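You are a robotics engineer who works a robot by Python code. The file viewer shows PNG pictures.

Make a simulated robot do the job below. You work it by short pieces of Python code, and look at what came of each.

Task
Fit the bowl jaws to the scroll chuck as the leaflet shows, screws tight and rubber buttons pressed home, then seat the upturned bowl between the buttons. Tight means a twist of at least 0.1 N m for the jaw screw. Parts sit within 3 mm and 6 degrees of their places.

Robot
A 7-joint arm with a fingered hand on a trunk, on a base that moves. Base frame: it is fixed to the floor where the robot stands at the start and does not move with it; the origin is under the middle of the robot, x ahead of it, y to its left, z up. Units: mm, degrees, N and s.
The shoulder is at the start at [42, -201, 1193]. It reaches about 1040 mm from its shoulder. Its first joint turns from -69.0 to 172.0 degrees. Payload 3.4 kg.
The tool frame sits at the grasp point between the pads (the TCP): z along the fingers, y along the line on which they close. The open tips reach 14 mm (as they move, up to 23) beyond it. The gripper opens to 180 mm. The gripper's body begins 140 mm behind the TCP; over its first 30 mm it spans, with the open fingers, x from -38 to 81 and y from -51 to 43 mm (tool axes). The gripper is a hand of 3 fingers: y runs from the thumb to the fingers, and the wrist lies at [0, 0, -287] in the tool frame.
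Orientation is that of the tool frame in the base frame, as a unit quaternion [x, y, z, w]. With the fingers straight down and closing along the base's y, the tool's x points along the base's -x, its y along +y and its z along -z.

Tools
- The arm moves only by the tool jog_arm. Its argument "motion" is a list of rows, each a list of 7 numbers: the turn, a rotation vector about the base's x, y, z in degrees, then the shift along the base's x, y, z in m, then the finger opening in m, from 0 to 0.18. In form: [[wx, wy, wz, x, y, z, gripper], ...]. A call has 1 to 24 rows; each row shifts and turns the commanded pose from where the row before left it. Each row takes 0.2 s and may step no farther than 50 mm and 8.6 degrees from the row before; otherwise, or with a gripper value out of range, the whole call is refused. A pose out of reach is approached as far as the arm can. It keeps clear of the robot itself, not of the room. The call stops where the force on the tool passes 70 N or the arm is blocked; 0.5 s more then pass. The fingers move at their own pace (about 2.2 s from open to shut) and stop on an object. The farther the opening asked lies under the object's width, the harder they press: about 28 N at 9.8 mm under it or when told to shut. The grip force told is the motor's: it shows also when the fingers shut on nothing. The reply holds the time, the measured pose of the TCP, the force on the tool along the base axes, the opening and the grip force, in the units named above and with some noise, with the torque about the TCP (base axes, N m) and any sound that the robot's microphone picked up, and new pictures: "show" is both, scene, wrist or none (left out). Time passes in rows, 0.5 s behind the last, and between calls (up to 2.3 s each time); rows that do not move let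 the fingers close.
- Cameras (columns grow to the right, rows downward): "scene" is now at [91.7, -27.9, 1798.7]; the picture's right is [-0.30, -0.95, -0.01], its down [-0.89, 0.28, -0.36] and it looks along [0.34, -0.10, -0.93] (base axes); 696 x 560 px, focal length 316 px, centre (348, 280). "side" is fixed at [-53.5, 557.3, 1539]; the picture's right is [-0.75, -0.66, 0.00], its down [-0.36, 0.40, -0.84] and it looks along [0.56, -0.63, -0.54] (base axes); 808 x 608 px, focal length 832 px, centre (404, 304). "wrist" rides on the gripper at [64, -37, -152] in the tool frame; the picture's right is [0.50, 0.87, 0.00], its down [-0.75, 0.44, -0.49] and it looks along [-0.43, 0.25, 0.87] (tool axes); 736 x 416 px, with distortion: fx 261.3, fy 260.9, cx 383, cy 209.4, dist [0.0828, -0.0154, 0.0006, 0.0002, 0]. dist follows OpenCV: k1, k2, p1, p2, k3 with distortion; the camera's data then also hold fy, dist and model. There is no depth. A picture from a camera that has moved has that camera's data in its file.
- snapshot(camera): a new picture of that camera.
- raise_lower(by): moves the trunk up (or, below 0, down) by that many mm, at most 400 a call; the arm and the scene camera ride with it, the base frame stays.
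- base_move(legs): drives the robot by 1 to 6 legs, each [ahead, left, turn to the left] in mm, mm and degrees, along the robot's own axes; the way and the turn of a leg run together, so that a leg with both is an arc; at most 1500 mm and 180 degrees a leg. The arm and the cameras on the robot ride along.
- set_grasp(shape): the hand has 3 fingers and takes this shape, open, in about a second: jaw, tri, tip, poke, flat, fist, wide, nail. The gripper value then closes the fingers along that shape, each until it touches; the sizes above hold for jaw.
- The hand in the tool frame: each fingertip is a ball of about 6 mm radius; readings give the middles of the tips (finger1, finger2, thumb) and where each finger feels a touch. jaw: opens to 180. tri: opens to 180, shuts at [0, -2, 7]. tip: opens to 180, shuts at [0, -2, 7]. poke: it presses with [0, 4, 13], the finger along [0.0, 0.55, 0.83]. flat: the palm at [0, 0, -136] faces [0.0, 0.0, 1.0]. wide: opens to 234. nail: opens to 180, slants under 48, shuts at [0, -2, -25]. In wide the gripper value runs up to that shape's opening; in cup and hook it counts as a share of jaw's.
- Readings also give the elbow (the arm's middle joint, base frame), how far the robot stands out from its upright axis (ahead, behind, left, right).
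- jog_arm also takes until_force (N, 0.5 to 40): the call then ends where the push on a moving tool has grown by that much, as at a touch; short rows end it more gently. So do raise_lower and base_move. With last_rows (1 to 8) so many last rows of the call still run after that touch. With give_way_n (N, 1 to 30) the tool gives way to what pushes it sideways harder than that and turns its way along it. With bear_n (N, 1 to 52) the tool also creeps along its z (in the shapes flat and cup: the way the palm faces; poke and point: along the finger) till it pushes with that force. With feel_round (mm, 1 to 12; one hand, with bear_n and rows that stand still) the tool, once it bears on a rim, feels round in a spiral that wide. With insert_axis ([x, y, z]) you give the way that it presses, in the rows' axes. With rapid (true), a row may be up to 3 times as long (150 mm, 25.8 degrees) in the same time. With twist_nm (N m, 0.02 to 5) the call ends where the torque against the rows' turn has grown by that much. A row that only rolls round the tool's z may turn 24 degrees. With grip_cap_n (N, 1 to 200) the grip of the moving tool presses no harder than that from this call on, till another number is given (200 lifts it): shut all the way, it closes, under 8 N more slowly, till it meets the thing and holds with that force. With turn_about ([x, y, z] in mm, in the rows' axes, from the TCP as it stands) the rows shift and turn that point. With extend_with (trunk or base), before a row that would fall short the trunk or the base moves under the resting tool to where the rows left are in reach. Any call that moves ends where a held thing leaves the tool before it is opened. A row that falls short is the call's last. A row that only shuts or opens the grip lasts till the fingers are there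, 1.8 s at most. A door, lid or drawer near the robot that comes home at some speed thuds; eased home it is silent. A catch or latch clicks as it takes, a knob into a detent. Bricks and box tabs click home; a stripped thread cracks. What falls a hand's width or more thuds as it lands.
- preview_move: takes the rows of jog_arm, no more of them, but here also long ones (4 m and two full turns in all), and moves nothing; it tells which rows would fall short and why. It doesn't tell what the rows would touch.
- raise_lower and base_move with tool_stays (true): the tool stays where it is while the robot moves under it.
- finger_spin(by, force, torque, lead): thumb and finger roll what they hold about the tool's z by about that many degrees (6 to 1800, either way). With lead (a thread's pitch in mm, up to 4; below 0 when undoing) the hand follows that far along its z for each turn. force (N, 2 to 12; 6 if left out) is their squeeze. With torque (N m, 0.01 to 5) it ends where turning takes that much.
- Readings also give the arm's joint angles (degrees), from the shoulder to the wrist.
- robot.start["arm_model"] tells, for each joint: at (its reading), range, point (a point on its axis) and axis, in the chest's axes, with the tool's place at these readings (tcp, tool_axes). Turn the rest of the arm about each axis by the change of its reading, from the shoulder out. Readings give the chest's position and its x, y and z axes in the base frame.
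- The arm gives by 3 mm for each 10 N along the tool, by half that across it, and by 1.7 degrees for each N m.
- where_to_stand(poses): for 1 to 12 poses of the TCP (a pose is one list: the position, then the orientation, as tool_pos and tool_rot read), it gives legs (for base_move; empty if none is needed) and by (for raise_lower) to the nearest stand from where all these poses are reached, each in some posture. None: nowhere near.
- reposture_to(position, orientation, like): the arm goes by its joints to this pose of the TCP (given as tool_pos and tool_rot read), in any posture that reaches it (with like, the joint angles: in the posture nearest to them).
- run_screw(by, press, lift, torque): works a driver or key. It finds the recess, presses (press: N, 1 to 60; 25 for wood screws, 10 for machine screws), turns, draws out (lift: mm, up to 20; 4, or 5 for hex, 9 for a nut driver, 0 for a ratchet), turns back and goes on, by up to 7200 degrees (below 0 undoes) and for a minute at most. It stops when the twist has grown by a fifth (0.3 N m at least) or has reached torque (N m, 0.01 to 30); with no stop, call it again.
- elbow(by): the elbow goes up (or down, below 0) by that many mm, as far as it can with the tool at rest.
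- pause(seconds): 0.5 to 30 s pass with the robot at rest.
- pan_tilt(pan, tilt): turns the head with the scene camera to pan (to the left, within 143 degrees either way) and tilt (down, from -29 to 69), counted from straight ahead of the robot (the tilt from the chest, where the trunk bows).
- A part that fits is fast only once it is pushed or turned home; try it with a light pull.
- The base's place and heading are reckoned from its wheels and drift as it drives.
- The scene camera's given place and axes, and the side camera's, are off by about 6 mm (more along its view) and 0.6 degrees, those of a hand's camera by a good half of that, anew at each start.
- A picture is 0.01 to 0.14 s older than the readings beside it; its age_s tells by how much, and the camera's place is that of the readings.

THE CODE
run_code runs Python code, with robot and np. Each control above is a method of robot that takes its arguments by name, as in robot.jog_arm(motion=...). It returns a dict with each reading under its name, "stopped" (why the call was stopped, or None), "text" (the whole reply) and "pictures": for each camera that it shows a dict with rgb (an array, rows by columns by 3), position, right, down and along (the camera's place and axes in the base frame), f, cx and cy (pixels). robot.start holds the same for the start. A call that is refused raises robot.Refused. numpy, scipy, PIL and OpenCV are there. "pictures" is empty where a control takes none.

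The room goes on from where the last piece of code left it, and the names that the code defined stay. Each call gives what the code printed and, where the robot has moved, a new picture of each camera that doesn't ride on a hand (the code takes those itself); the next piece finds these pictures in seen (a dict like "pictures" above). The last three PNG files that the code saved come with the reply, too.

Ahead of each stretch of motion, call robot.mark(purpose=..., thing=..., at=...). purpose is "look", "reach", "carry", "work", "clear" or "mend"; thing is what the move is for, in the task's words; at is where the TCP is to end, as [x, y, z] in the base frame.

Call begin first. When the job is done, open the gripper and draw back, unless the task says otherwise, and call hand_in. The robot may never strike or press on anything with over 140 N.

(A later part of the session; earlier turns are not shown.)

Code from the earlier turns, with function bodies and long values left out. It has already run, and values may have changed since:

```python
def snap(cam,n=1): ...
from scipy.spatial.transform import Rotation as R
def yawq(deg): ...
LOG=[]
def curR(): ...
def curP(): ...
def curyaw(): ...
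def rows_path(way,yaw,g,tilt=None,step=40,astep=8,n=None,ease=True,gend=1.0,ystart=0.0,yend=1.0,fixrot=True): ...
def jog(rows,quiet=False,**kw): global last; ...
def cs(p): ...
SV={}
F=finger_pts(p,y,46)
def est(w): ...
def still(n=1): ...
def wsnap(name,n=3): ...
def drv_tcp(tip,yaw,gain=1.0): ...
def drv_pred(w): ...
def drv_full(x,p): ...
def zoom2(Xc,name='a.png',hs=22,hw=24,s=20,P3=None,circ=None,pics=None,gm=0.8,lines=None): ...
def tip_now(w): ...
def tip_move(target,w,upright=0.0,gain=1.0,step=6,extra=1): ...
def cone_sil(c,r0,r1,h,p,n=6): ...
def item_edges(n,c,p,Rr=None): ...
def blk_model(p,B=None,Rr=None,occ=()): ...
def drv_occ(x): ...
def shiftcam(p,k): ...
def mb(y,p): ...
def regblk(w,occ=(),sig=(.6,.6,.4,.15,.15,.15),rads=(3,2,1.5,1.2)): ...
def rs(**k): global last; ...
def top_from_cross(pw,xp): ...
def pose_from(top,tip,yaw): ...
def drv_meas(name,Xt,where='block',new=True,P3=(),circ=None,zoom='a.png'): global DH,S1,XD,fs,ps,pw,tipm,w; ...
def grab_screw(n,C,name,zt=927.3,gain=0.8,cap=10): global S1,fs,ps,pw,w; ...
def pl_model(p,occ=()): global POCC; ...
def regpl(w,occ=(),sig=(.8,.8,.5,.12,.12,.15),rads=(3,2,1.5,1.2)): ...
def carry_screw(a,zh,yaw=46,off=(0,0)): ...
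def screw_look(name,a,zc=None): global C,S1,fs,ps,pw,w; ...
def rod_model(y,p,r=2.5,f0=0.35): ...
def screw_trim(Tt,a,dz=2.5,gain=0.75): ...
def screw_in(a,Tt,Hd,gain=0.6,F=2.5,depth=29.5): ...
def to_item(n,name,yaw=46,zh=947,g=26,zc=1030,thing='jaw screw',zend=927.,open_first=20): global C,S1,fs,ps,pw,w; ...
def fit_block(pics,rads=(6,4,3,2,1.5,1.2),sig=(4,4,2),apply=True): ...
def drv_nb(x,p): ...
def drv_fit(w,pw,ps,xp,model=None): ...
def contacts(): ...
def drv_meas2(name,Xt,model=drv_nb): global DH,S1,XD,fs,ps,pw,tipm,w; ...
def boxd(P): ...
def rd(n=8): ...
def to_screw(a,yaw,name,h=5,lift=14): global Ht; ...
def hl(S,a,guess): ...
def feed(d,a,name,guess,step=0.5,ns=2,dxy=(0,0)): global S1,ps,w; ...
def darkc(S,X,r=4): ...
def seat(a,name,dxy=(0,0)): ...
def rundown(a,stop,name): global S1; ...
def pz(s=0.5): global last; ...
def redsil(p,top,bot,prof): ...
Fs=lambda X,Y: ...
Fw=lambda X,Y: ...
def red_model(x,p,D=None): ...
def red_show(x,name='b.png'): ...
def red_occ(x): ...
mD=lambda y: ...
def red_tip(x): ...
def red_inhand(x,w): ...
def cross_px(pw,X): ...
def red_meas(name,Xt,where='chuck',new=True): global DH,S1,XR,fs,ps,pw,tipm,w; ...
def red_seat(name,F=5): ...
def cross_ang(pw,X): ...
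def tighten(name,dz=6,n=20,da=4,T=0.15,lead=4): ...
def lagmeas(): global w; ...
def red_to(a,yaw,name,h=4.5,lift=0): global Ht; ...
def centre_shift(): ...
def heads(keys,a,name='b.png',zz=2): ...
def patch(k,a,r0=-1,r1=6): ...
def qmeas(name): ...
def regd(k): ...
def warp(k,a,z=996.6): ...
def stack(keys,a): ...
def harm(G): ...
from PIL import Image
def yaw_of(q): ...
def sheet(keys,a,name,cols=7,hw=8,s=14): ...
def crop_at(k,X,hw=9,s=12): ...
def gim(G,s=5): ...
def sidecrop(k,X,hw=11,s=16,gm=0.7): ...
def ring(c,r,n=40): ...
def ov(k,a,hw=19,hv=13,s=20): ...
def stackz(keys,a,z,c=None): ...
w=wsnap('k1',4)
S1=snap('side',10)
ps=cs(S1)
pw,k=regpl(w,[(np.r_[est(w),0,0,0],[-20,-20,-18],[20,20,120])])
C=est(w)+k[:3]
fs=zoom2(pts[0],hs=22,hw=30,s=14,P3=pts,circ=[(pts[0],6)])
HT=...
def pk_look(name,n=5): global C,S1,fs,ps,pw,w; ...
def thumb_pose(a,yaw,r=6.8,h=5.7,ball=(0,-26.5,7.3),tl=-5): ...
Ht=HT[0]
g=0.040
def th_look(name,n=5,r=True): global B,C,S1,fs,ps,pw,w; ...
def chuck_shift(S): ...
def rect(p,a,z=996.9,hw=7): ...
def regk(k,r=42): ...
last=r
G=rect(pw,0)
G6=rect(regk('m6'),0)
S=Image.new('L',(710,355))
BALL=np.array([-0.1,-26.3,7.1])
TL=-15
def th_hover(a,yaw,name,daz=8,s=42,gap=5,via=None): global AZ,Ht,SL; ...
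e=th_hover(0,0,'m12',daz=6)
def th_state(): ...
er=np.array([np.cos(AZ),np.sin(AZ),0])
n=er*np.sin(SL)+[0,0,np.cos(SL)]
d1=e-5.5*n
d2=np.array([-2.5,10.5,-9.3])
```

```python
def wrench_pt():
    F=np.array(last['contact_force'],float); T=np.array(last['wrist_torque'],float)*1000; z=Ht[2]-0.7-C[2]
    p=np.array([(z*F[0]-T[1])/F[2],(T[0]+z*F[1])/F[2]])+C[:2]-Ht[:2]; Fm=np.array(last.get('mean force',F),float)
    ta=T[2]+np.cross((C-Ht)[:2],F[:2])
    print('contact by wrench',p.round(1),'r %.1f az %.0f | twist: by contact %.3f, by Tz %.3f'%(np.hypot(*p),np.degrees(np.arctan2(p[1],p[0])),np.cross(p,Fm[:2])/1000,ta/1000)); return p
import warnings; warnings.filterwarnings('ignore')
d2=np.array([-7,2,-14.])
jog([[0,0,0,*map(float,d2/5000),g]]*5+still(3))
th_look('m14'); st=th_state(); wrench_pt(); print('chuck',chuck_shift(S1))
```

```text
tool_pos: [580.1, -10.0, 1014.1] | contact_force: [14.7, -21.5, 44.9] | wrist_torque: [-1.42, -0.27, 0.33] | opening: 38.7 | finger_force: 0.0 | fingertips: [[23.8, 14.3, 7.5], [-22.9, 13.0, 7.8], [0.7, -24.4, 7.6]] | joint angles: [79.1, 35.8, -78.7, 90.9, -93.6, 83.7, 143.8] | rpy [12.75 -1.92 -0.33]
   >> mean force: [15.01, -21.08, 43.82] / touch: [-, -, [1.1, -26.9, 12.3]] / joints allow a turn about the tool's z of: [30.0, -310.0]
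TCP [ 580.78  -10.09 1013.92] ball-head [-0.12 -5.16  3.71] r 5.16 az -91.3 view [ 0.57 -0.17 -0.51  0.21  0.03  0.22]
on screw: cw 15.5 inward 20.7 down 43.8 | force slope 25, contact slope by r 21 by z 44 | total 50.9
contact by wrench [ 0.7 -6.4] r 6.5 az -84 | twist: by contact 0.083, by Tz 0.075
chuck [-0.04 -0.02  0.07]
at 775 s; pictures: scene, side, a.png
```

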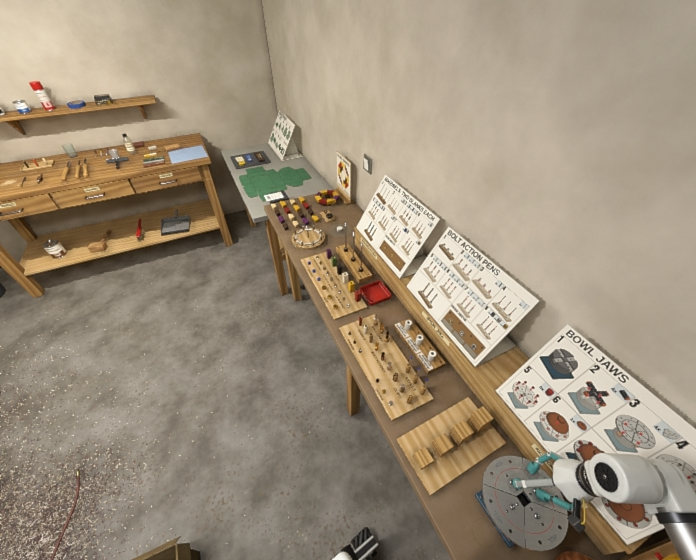

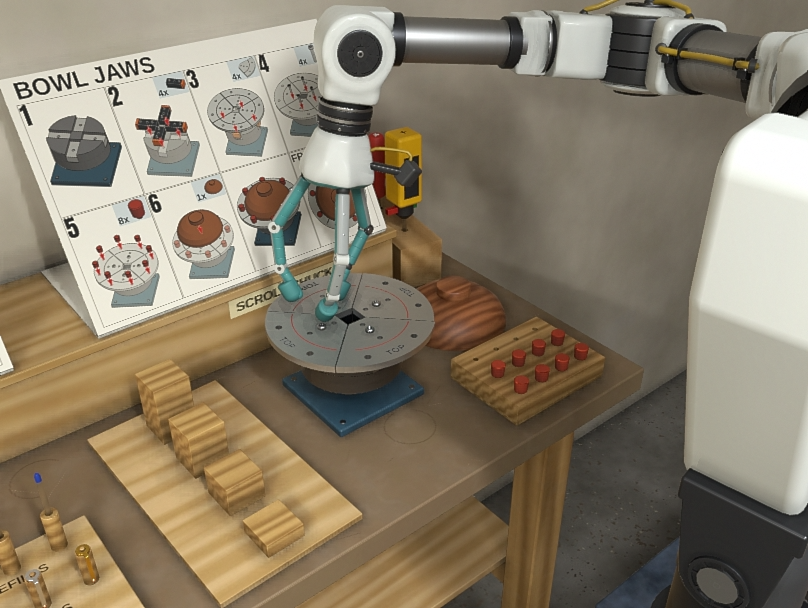

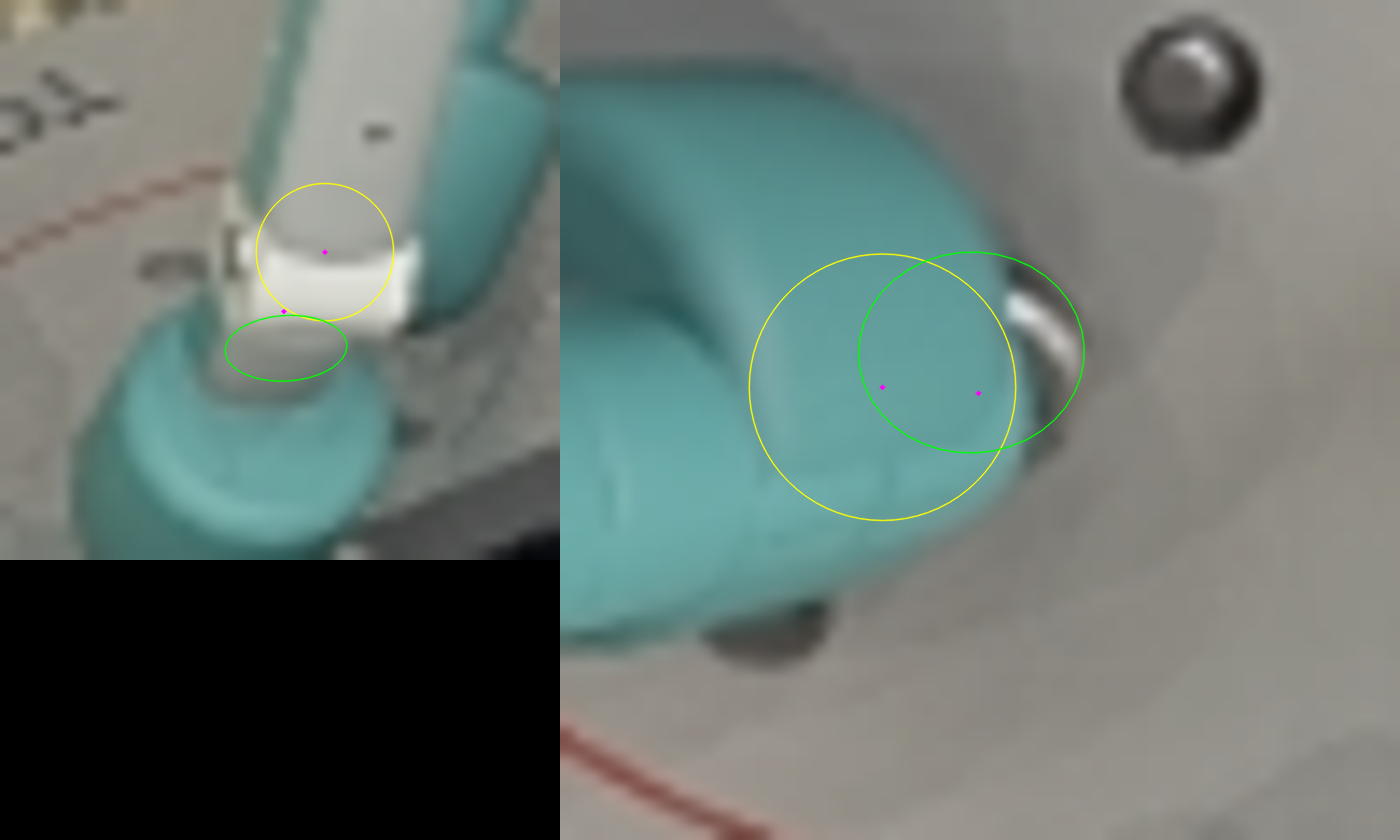

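```python
d2=np.array([-6.5,-2.5,-6.5])
jog([[0,0,0,*map(float,d2/5000),g]]*5+still(3))
th_look('m15'); st=th_state(); wrench_pt(); print('chuck',chuck_shift(S1))
```

```text
tool_pos: [578.3, -11.3, 1013.9] | contact_force: [23.3, -18.7, 54.7] | wrist_torque: [-1.53, -0.39, 0.45] | opening: 38.5 | finger_force: 0.1 | fingertips: [[23.8, 14.3, 7.5], [-22.9, 13.0, 7.8], [0.4, -24.2, 6.8]] | joint angles: [79.0, 36.4, -78.7, 92.1, -94.2, 83.3, 144.3] | rpy [12.63 -2.63 -0.18]
   >> mean force: [23.86, -19.55, 53.53] / touch: [-, -, [0.2, -24.9, 11.9]] / joints allow a turn about the tool's z of: [30.0, -310.0]
TCP [ 579.35  -11.4  1013.88] ball-head [-1.07 -6.48  4.55] r 6.57 az -99.4 view [ 0.96 -0.65  0.14  0.22  0.08  0.21]
on screw: cw 26.7 inward 15.4 down 53.5 | force slope 16, contact slope by r 31 by z 36 | total 61.8
contact by wrench [-1.3 -6.5] r 6.6 az -102 | twist: by contact 0.180, by Tz 0.107
chuck [-0.03 -0.03  0.08]
at 777 s; pictures: scene, side, a.png
```

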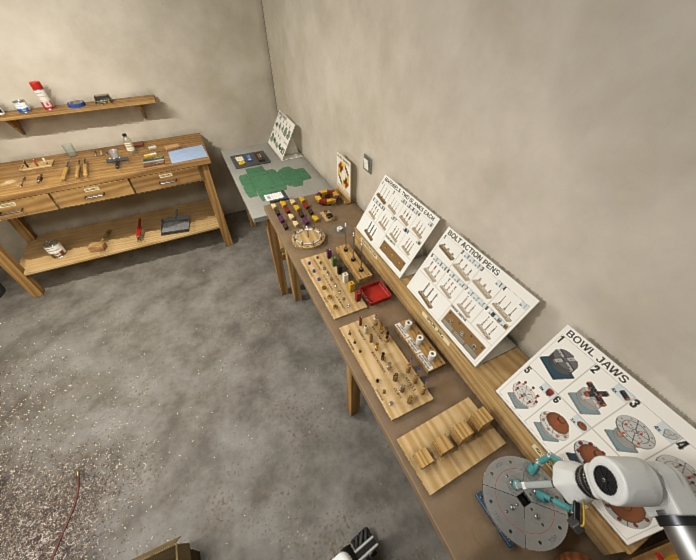

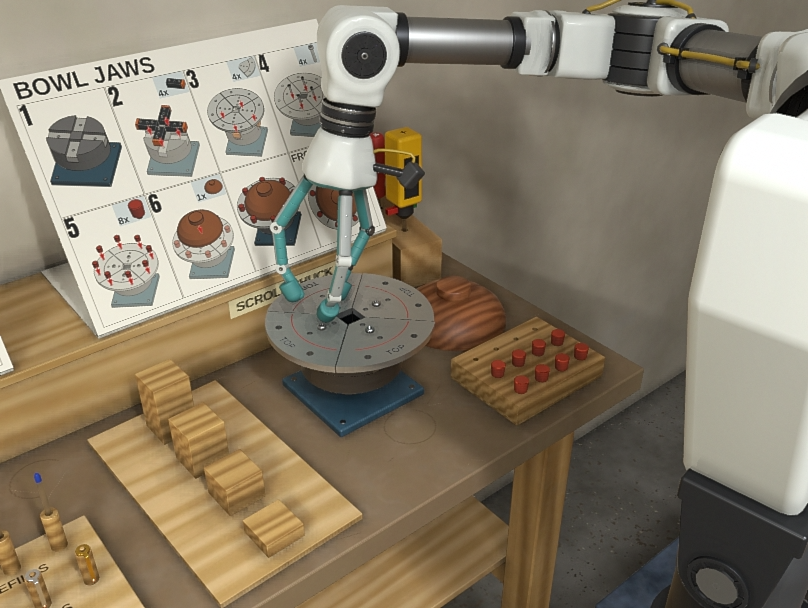

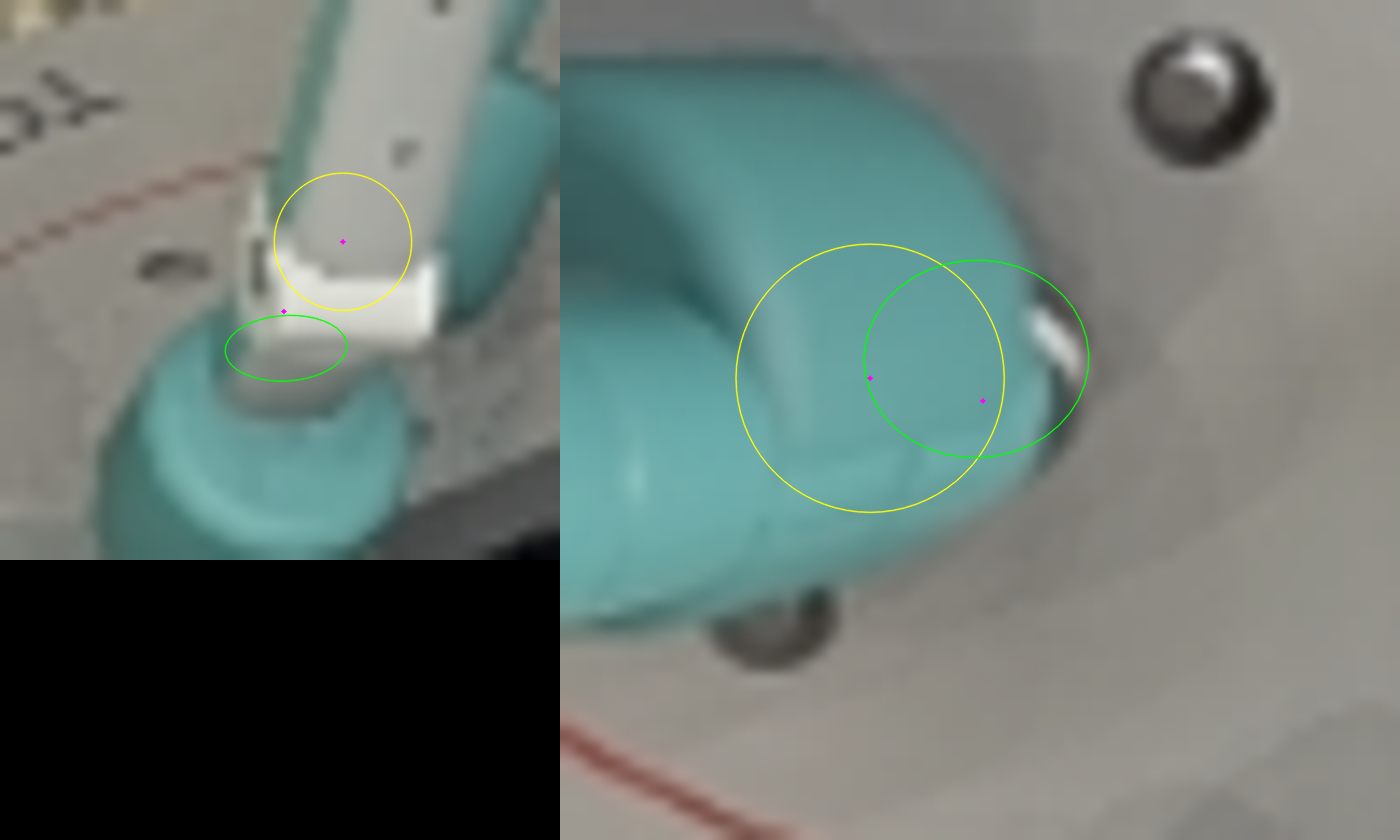

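```python
jog([[0,0,0,-0.0012,0.0003,-0.0003,g]]*2+still(3))
th_look('m16'); st=th_state(); wrench_pt(); print('chuck',chuck_shift(S1))
F=np.array(last['mean force'])
robot.mark(purpose='clear',thing='jaw screw (far)',at=[float(v) for v in curP()+[0,-9,7]])
d1=np.array([F[0]/1.45,F[1]/1.7,F[2]/1.85])
jog([[0,0,0,*map(float,d1/4000),g]]*4+[[0,0,0,0,-0.003,0.003,g]]*3+still(1))
th_look('m17',n=10)
G=rect(pw,0); print(harm(G)); G6=rect(regk('m11'),0)
S=Image.new('L',(710,355)); S.paste(gim(G6*0.8),(0,0)); S.paste(gim(G*0.8),(355,0)); S.save('b.png')
```

```text
stopped: stopped in row 3: the force on the tool passed its limit at 85 N (the readings are from after the stop); the commanded pose is now the measured one | tool_pos: [570.7, -1.9, 1013.4] | contact_force: [-1.4, 3.0, 5.5] | wrist_torque: [-0.07, 0.04, -0.09] | opening: 29.7 | finger_force: 0.2 | fingertips: [[22.1, 13.3, 7.3], [-21.6, 12.9, 7.7], [0.2, -23.7, 9.8]] | joint angles: [79.1, 36.3, -78.9, 92.7, -93.5, 84.1, 144.6] | rpy [11.93 -1.64  0.29]
   >> touch: [-, -, [1.4, -25.2, 13.9]] / joints allow a turn about the tool's z of: [30.0, -310.0] / stops so far: 1, the hardest at 85 N / stopped in row 3: the force on the tool passed its limit at 85 N (the readings are from after the stop); the commanded pose is now the measured one
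TCP [ 571.67   -3.47 1013.27] ball-head [-8.5   2.41  1.38] r 8.84 az 164.2 view [ 0.99 -1.42 -0.29  0.18  0.07  0.14]
on screw: cw -2.5 inward 2.2 down 5.5 | force slope 21, contact slope by r 51 by z 63 | total 6.4
contact by wrench [-11.9   1.8] r 12.0 az 171 | twist: by contact -0.033, by Tz -0.083
chuck [-0.09 -0.03  0.01]
Traceback (most recent call last):
  File "code274", line 3, in <module>
    F=np.array(last['mean force'])
               ~~~~^^^^^^^^^^^^^^
KeyError: 'mean force'
at 779 s; hardest force stop 85 N; pictures: scene, side, a.png
```

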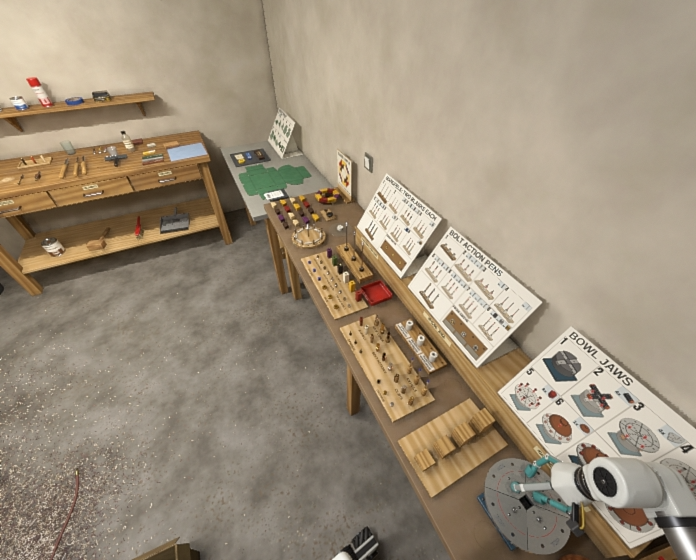

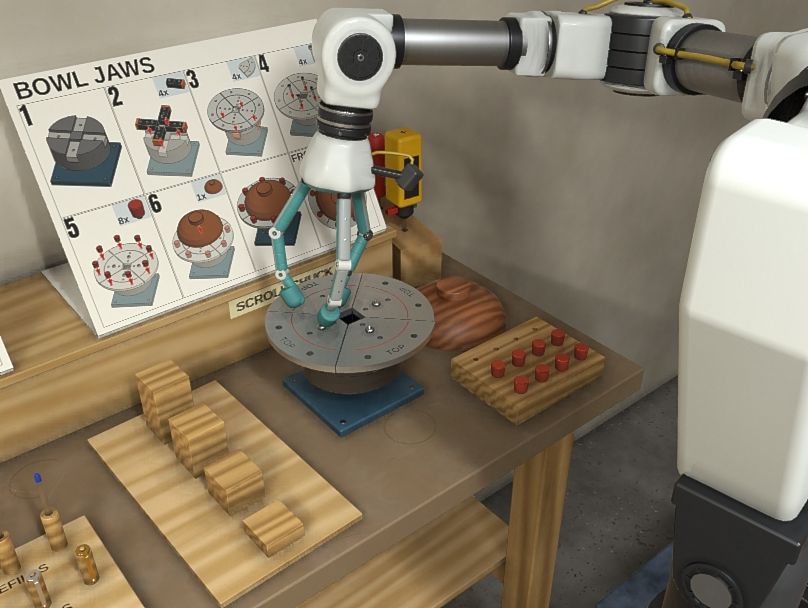

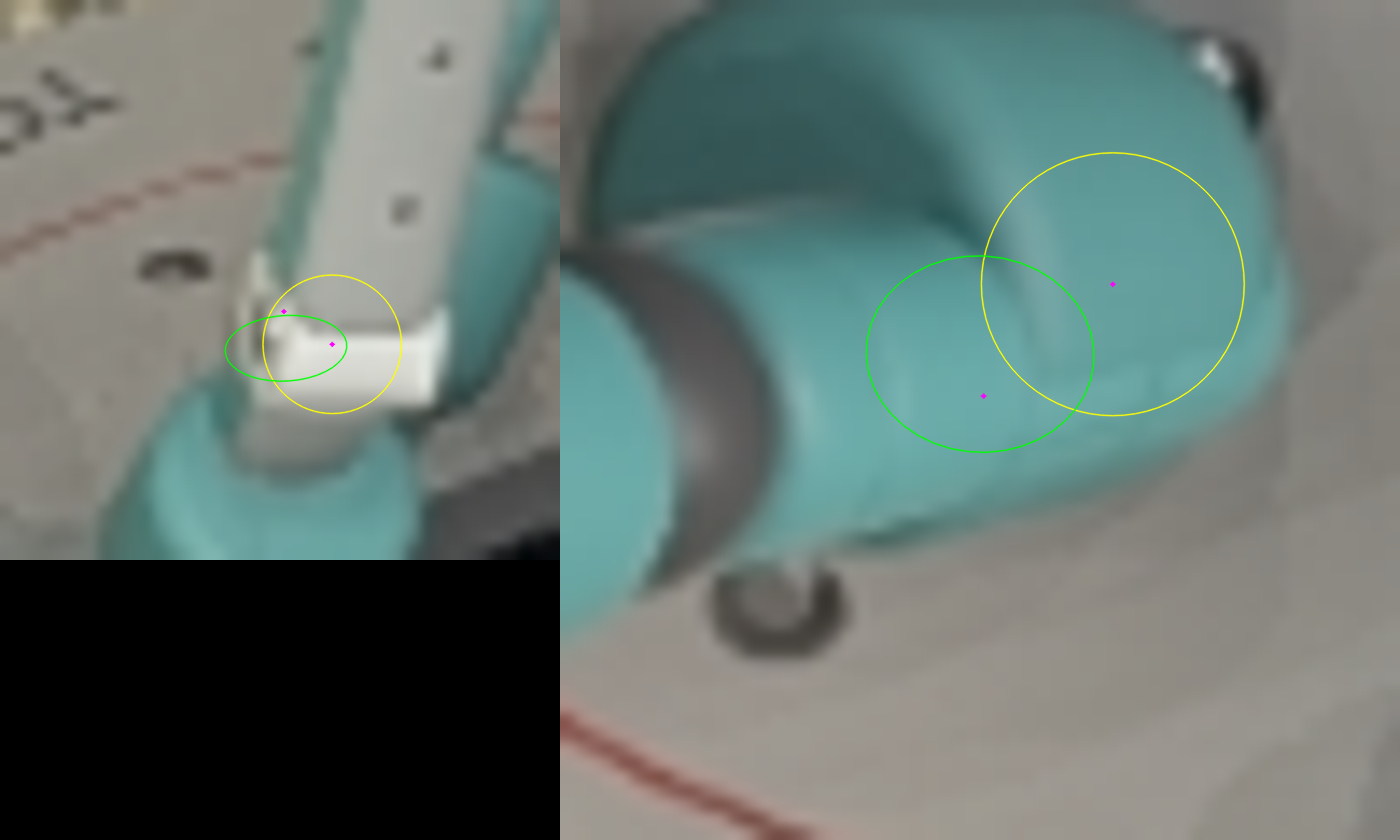

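```python
robot.mark(purpose='clear',thing='jaw screw (far)',at=[float(v) for v in curP()+[10,-16,10]])
jog([[0,0,0,0,0,0.006,g]]*2+[[0,0,0,0.0035,-0.0055,0,g]]*3+still(1))
th_look('m17',n=10)
G=rect(pw,0); print(harm(G)); G6=rect(regk('m11'),0)
S=Image.new('L',(710,355)); S.paste(gim(G6*0.8),(0,0)); S.paste(gim(G*0.8),(355,0)); S.save('b.png')
for a in (90,180,270):
    print(a,[(k,harm(rect(regk(k),a))) for k in ['k1','k2','k5','m1','m6','m11','m12','m17']].__repr__().replace('np.float64',''))
```

```text
tool_pos: [582.2, -22.5, 1022.4] | contact_force: [-0.6, -0.1, 0.0] | wrist_torque: [0.0, -0.01, 0.02] | opening: 38.5 | finger_force: 0.1 | fingertips: [[22.1, 13.3, 7.3], [-22.8, 12.9, 7.8], [-0.1, -26.8, 8.0]] | joint angles: [79.4, 38.2, -77.9, 91.6, -92.3, 84.7, 141.6] | rpy [12.63 -1.53  0.29]
   >> joints allow a turn about the tool's z of: [30.0, -310.0] / stops so far: 1, the hardest at 85 N
TCP [ 583.12  -23.12 1022.28] ball-head [  3.2  -20.47  11.22] r 20.72 az -81.1 view [ 0.87 -0.58 -0.58  0.12  0.01  0.1 ]
(np.float64(-2.3), np.float64(0.061))
90 [('k1', ((42.3), (0.001))), ('k2', ((-29.6), (0.041))), ('k5', ((-32.4), (0.002))), ('m1', ((13.8), (0.032))), ('m6', ((1.4), (0.012))), ('m11', ((38.7), (0.036))), ('m12', ((20.8), (0.002))), ('m17', ((31.2), (0.08)))]
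180 [('k1', ((23.8), (0.024))), ('k2', ((-34.4), (0.043))), ('k5', ((22.9), (0.035))), ('m1', ((22.5), (0.021))), ('m6', ((23.4), (0.022))), ('m11', ((22.7), (0.021))), ('m12', ((21.8), (0.039))), ('m17', ((22.0), (0.037)))]
270 [('k1', ((-42.2), (0.028))), ('k2', ((2.9), (0.003))), ('k5', ((-44.5), (0.001))), ('m1', ((-44.9), (0.043))), ('m6', ((-44.6), (0.052))), ('m11', ((-42.7), (0.04))), ('m12', ((44.1), (0.053))), ('m17', ((43.1), (0.046)))]
at 780 s; pictures: scene, side, a.png, b.png
```

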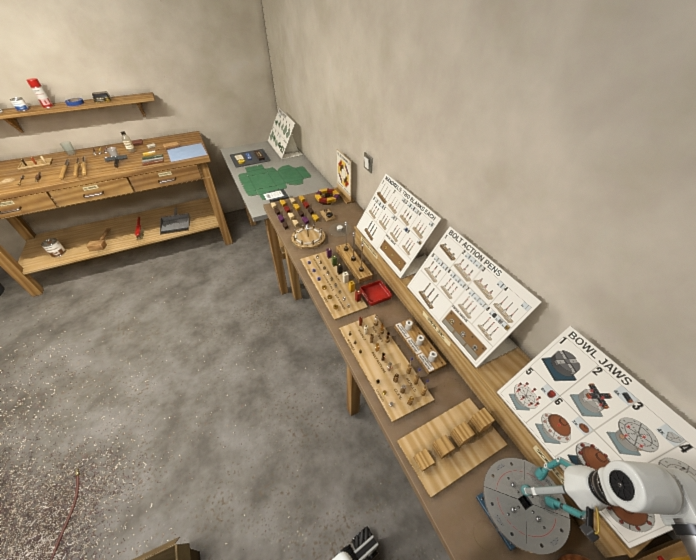

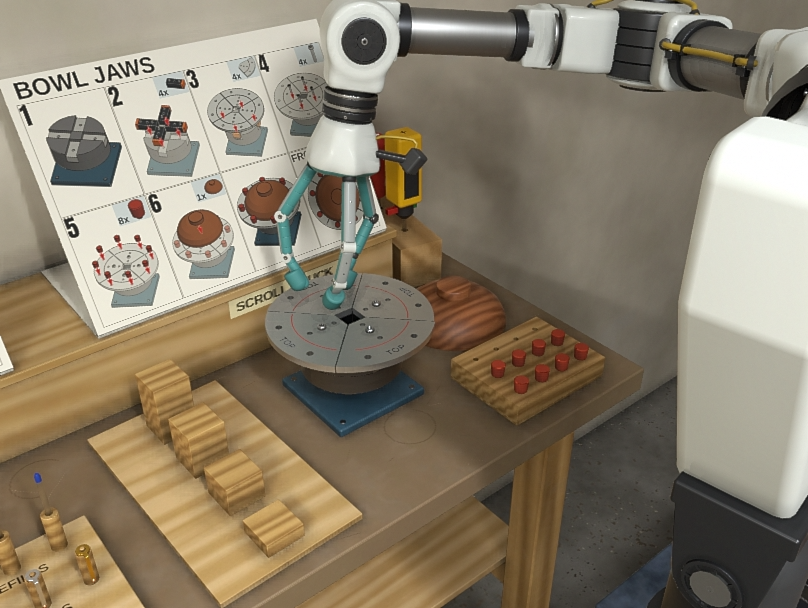

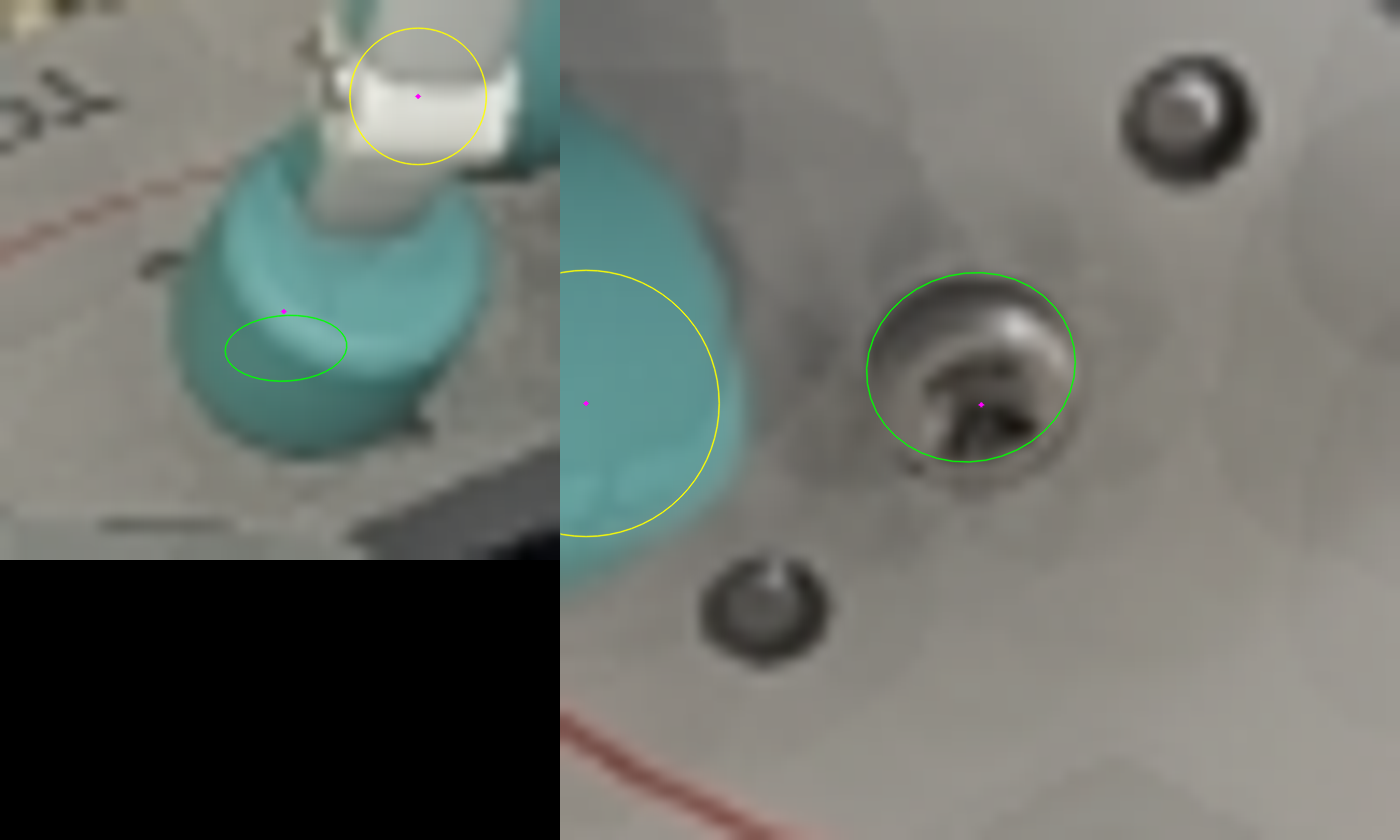

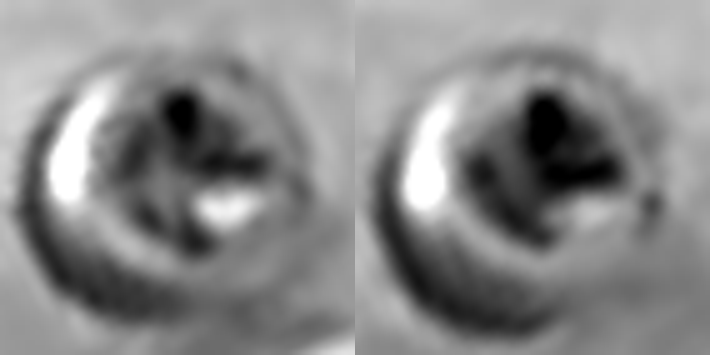

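```python
for i in range(3):
    r=robot.snapshot(camera='side'); print(r.get('clock'),r.get('contact_force'),r.get('wrist_torque'),r.get('fingertips'))
```

```text
None None None None
None None None None
None None None None
at 780 s; pictures: none, as the robot has not moved
```

```python
def p3_look(name,n=5,img=True):
    global w,S1,ps,pw,C,fs,TP
    w=wsnap(name,n); S1=snap('side',6); SV[name]=S1; ps=cs(S1); pw,k=regpl(w,[(np.r_[est(w),0,0,0],[-28,-28,-18],[28,28,120])]); C=est(w)+k[:3]
    Rq=curR(); TP=np.array([C+Rq.apply(t)-Ht for t in last['fingertips']])
    print('TCP-head',(C-Ht).round(2),'view',k[:3].round(1),'head in tool',Rq.inv().apply(Ht-C).round(1))
    print(' tips r',np.hypot(TP[:,0],TP[:,1]).round(1),'az-yaw',((np.degrees(np.arctan2(TP[:,1],TP[:,0]))-curyaw())%360).round(0),'z',TP[:,2].round(1))
    T=last.get('touch')
    if T is not None:
        for t in T:
            try:
                q=C+Rq.apply(np.array(t,float))-Ht; print(' touch r %.1f z %.1f'%(np.hypot(*q[:2]),q[2]),end=';')
            except Exception: print(' no touch',end=';')
        print()
    if img: fs=zoom2(Ht+[0,0,3],hs=22,hw=38,s=12,P3=[Ht],lines=[ring(Ht-[0,0,3.8],5.3)])
Ht=HT[90]; Tg=Ht+[0,0,19]-yawq(46).apply([-0.2,0.5,0])
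robot.mark(purpose='reach',thing='jaw screw (left), three fingertips on its shoulder',at=[float(v) for v in Tg-[0,0,7]])
g=0.005
jog(rows_path([curP()+[-8,10,4],Tg+[2,-2,6],Tg],46,5,step=10,astep=8,gend=0.6)+[[0,0,0,0,0,0,g]]*2)
p3_look('n10'); print(last.get('touch'))
G=[(k,harm(rect(regk(k),90))) for k in ['k2','k3','k4','k6','k7','k8','m17']]; print(G)
S=Image.new('L',(213*7,213))
for i,k in enumerate(['k2','k3','k4','k6','k7','k8','m17']): S.paste(gim(rect(regk(k),90)*0.8,3),(213*i,0))
S.save('b.png')
```

```text
tool_pos: [548.8, 18.7, 1015.5] | contact_force: [0.1, 0.0, -0.5] | wrist_torque: [-0.04, 0.01, 0.0] | opening: 4.7 | finger_force: 0.0 | fingertips: [[8.1, 3.9, 6.8], [-8.1, 4.5, 8.2], [-0.1, -9.8, 6.8]] | joint angles: [84.0, 26.8, -83.8, 91.3, -96.0, 93.4, 108.3] | rpy [-0.09 -0.21 45.8 ]
   >> mean force: [0.06, -0.18, -0.44] / joints allow a turn about the tool's z of: [60.0, -280.0] / stops so far: 1, the hardest at 85 N
TCP-head [ 1.35 -0.16 18.16] view [ 0.4  0.1 -0.2] head in tool [ 0.9  1.1 18.2]
 tips r [ 7.8  9.6 10.9] az-yaw [159.  21. 275.] z [11.3 10.  11.4]
None
[('k2', (np.float64(-29.6), np.float64(0.041))), ('k3', (np.float64(-33.6), np.float64(0.03))), ('k4', (np.float64(-32.0), np.float64(0.034))), ('k6', (np.float64(36.8), np.float64(0.008))), ('k7', (np.float64(-13.5), np.float64(0.024))), ('k8', (np.float64(-3.3), np.float64(0.048))), ('m17', (np.float64(31.2), np.float64(0.08)))]
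at 782 s; pictures: scene, side, a.png, b.png
```

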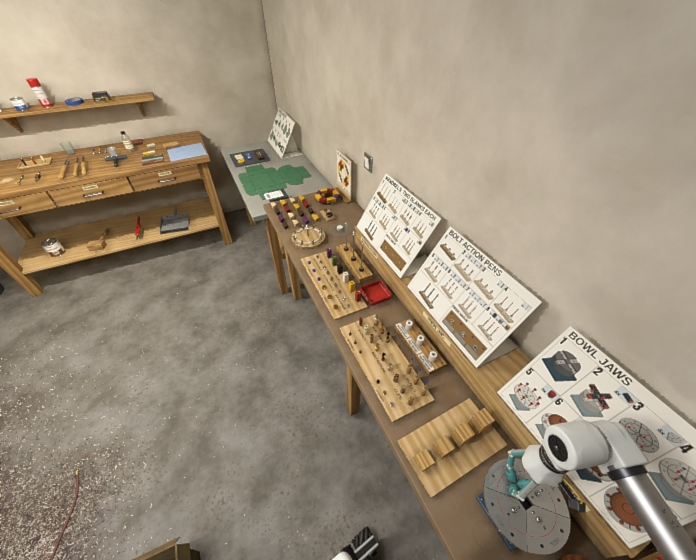

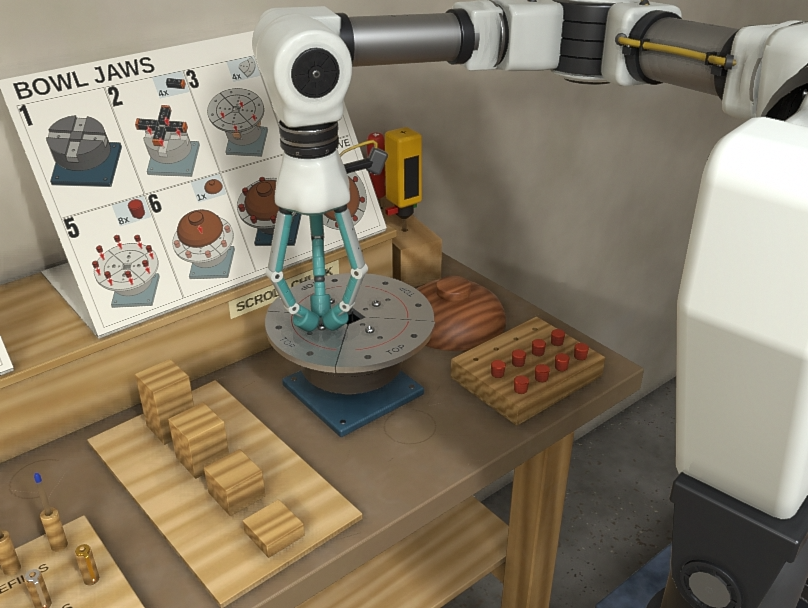

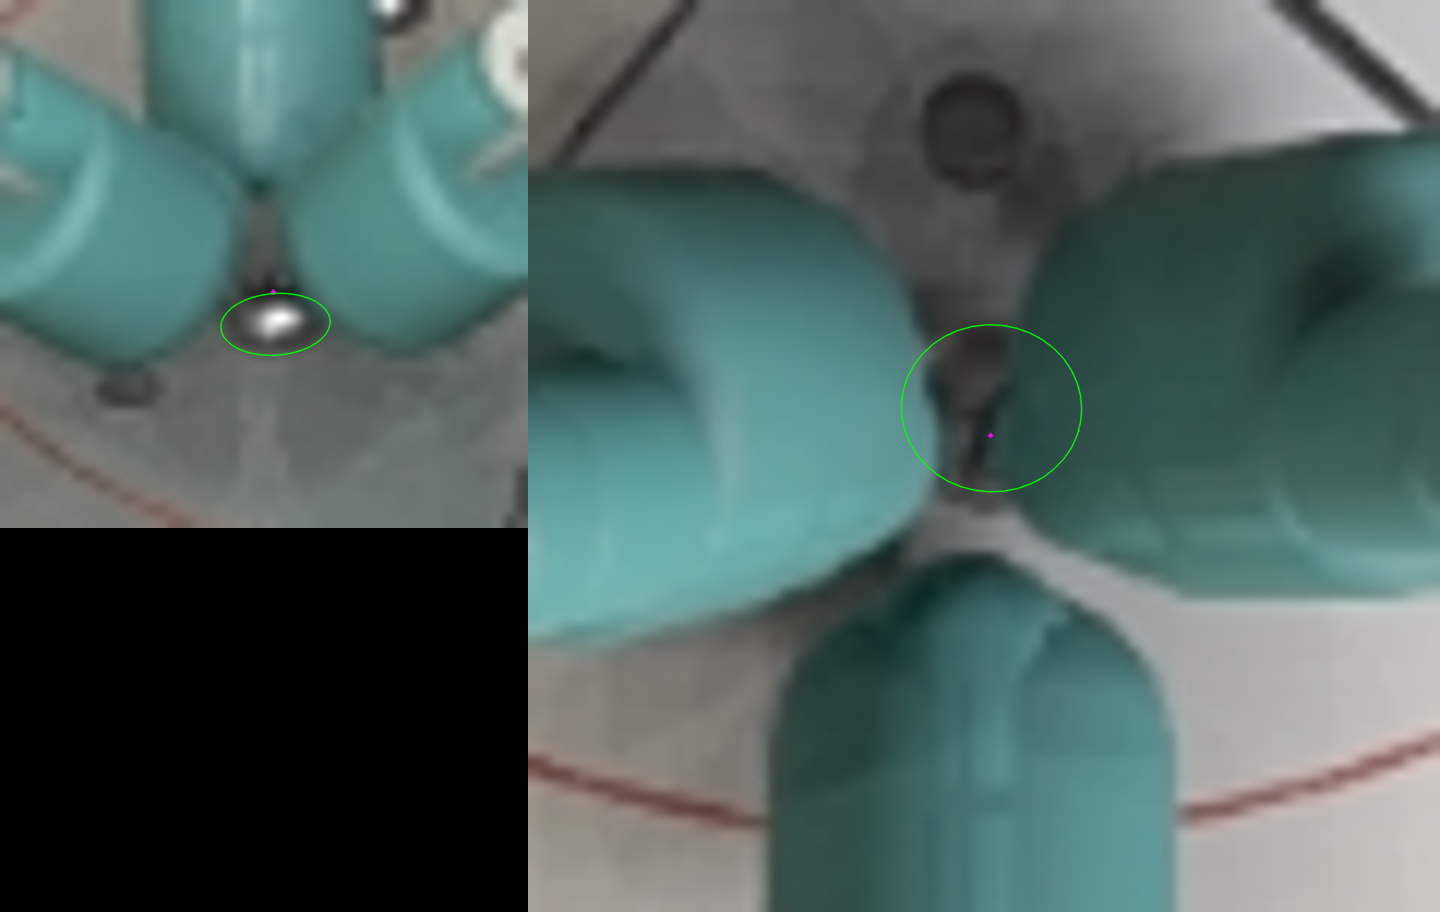

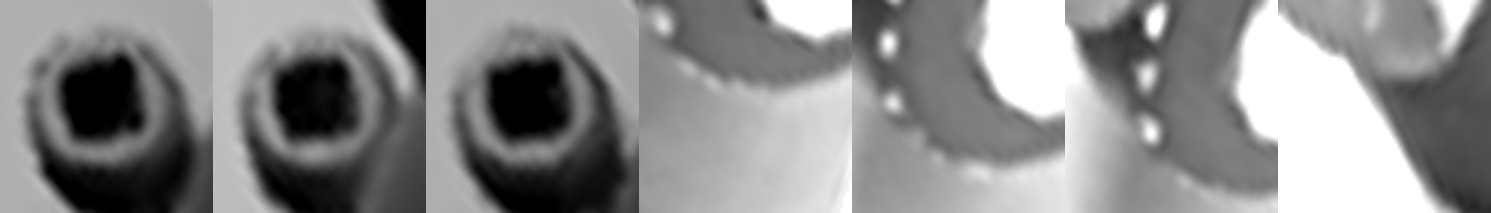

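```python
d=curR().apply([0.8,1.1,0])
jog([[0,0,0,d[0]/2000,d[1]/2000,-0.0015,g]]*2+[[0,0,0,0,0,-0.001,g]]*9,until_force=7)
p3_look('n11')
```

```text
stopped: stopped in row 11: the force on the tool changed by as much as was asked; the commanded pose now lies on the row's line, as far along as the tool got | tool_pos: [545.9, 18.9, 1008.8] | contact_force: [0.1, 0.4, 3.0] | wrist_torque: [-0.01, 0.0, 0.01] | opening: 4.7 | finger_force: 0.1 | fingertips: [[8.1, 3.9, 6.8], [-8.1, 5.5, 6.7], [-0.1, -9.8, 6.8]] | joint angles: [83.3, 27.1, -84.0, 91.8, -96.6, 92.8, 108.5] | rpy [-0.09 -0.21 45.54]
   >> touch: [-, [-5.3, 3.2, 10.9], [-1.4, -5.3, 11.1]] / joints allow a turn about the tool's z of: [60.0, -280.0] / stops so far: 1, the hardest at 85 N / stopped in row 11: the force on the tool changed by as much as was asked; the commanded pose now lies on the row's line, as far along as the tool got
TCP-head [-0.71 -1.11 10.95] view [ 1.3 -0.5 -0.4] head in tool [-1.3  0.3 11. ]
 tips r [10.   8.6 10.1] az-yaw [159.  37. 263.] z [4.1 4.3 4.2]
 no touch; touch r 5.0 z 0.1; touch r 5.6 z -0.1;
at 785 s; pictures: scene, side, a.png
```

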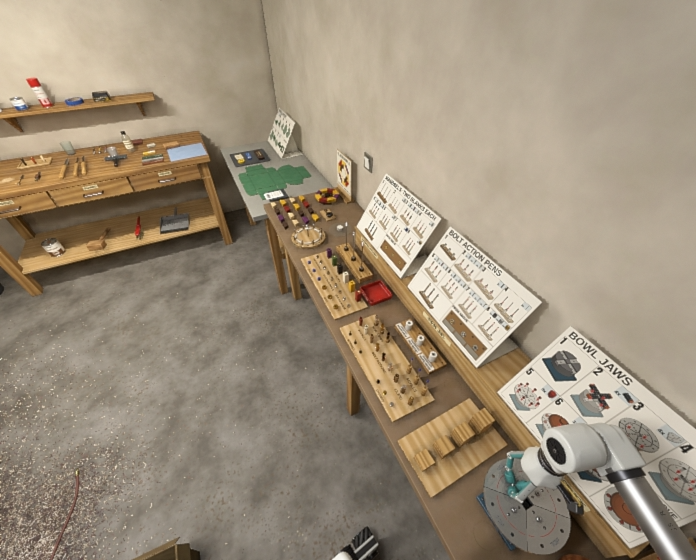

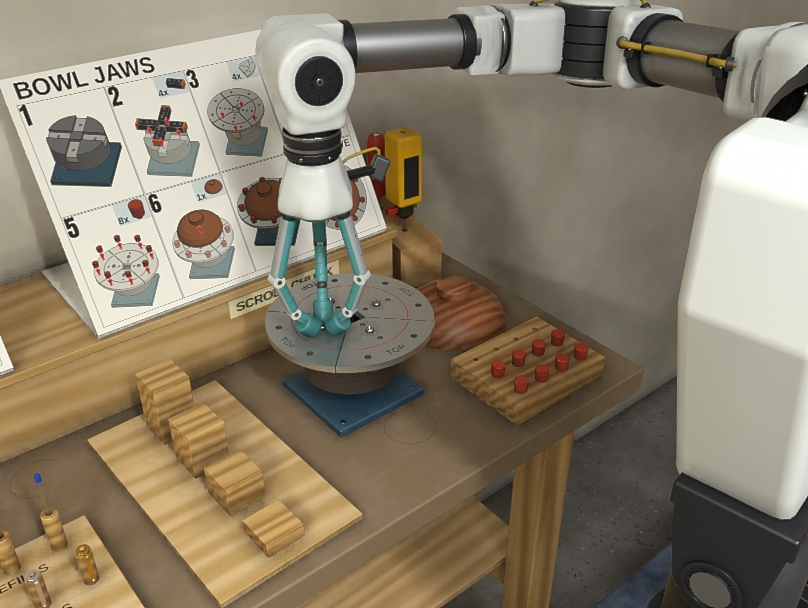

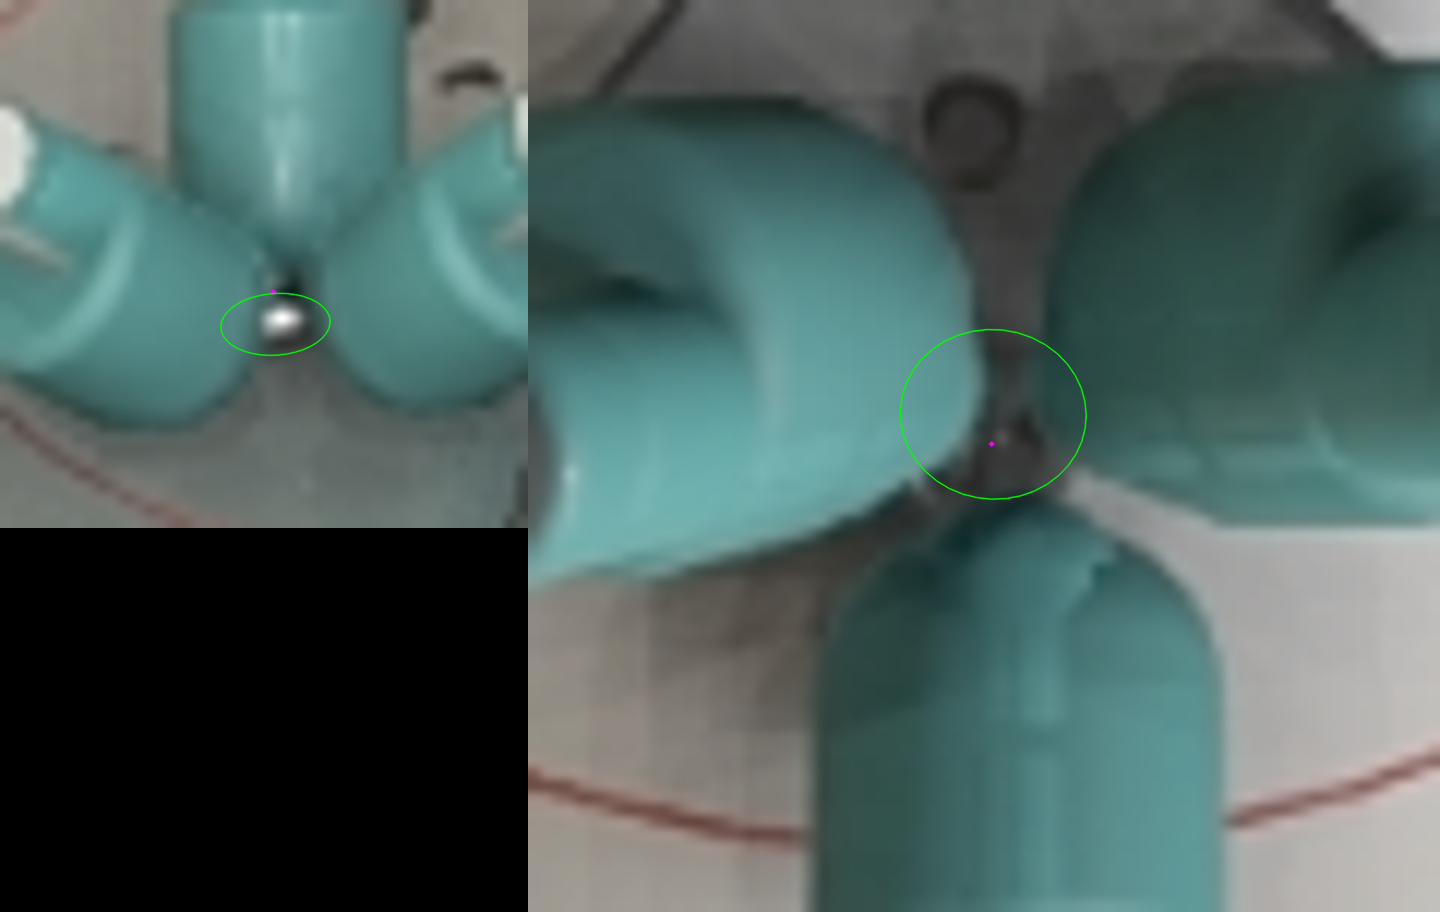

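```python
robot.mark(purpose='work',thing='jaw screw (left): tighten with three fingertips',at=[float(v) for v in curP()])
jog([[0,0,0,0,0,-0.003,g]]*3,quiet=True)
g=0.0
jog([[0,0,0,0,0,-0.002,g]]*6+[[0,0,0,0,0,0,g]]*3,grip_cap_n=22)
p3_look('n12')
def twist(n=0):
    global last
    Fs=[np.array(last.get('mean force',last['contact_force']),float)]; Ts=[last['wrist_torque'][2]]
    for i in range(n):
        last=robot.pause(seconds=0.5); LOG.append({k:v for k,v in last.items() if k!='pictures'}); Fs.append(np.array(last.get('mean force',last['contact_force']),float)); Ts.append(last['wrist_torque'][2])
    F=np.mean(Fs,0); t=np.mean(Ts)+np.cross((C-Ht)[:2],F[:2])/1000
    print('F',F.round(1),'Tz',Ts,'twist about the screw %.3f'%t); return t
twist()
```

```text
tool_pos: [546.6, 18.6, 1004.2] | contact_force: [1.6, -2.9, 38.5] | wrist_torque: [-0.06, -0.09, -0.04] | opening: 9.1 | finger_force: 4.6 | fingertips: [[5.7, 2.8, 5.4], [-6.1, 4.2, 5.0], [0.7, -5.9, 3.7]] | joint angles: [82.9, 27.0, -84.0, 91.3, -97.3, 92.2, 108.2] | rpy [-0.25 -0.89 45.54]
   >> mean force: [0.41, -2.9, 37.83] / touch: [[4.0, 0.9, 8.7], [-4.6, 2.4, 9.2], [-0.1, -5.2, 8.7]] / joints allow a turn about the tool's z of: [60.0, -280.0] / stops so far: 1, the hardest at 85 N
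TCP-head [-0.28 -1.06  7.77] view [ 1.  -0.8  0.5] head in tool [-0.8  0.6  7.8]
 tips r [6.9 6.4 6.7] az-yaw [161.  35. 256.] z [2.3 2.8 4.1]
 touch r 4.8 z -1.0; touch r 4.2 z -1.4; touch r 5.8 z -0.9;
F [ 0.4 -2.9 37.8] Tz [-0.04] twist about the screw -0.039
at 788 s; pictures: scene, side, a.png
```

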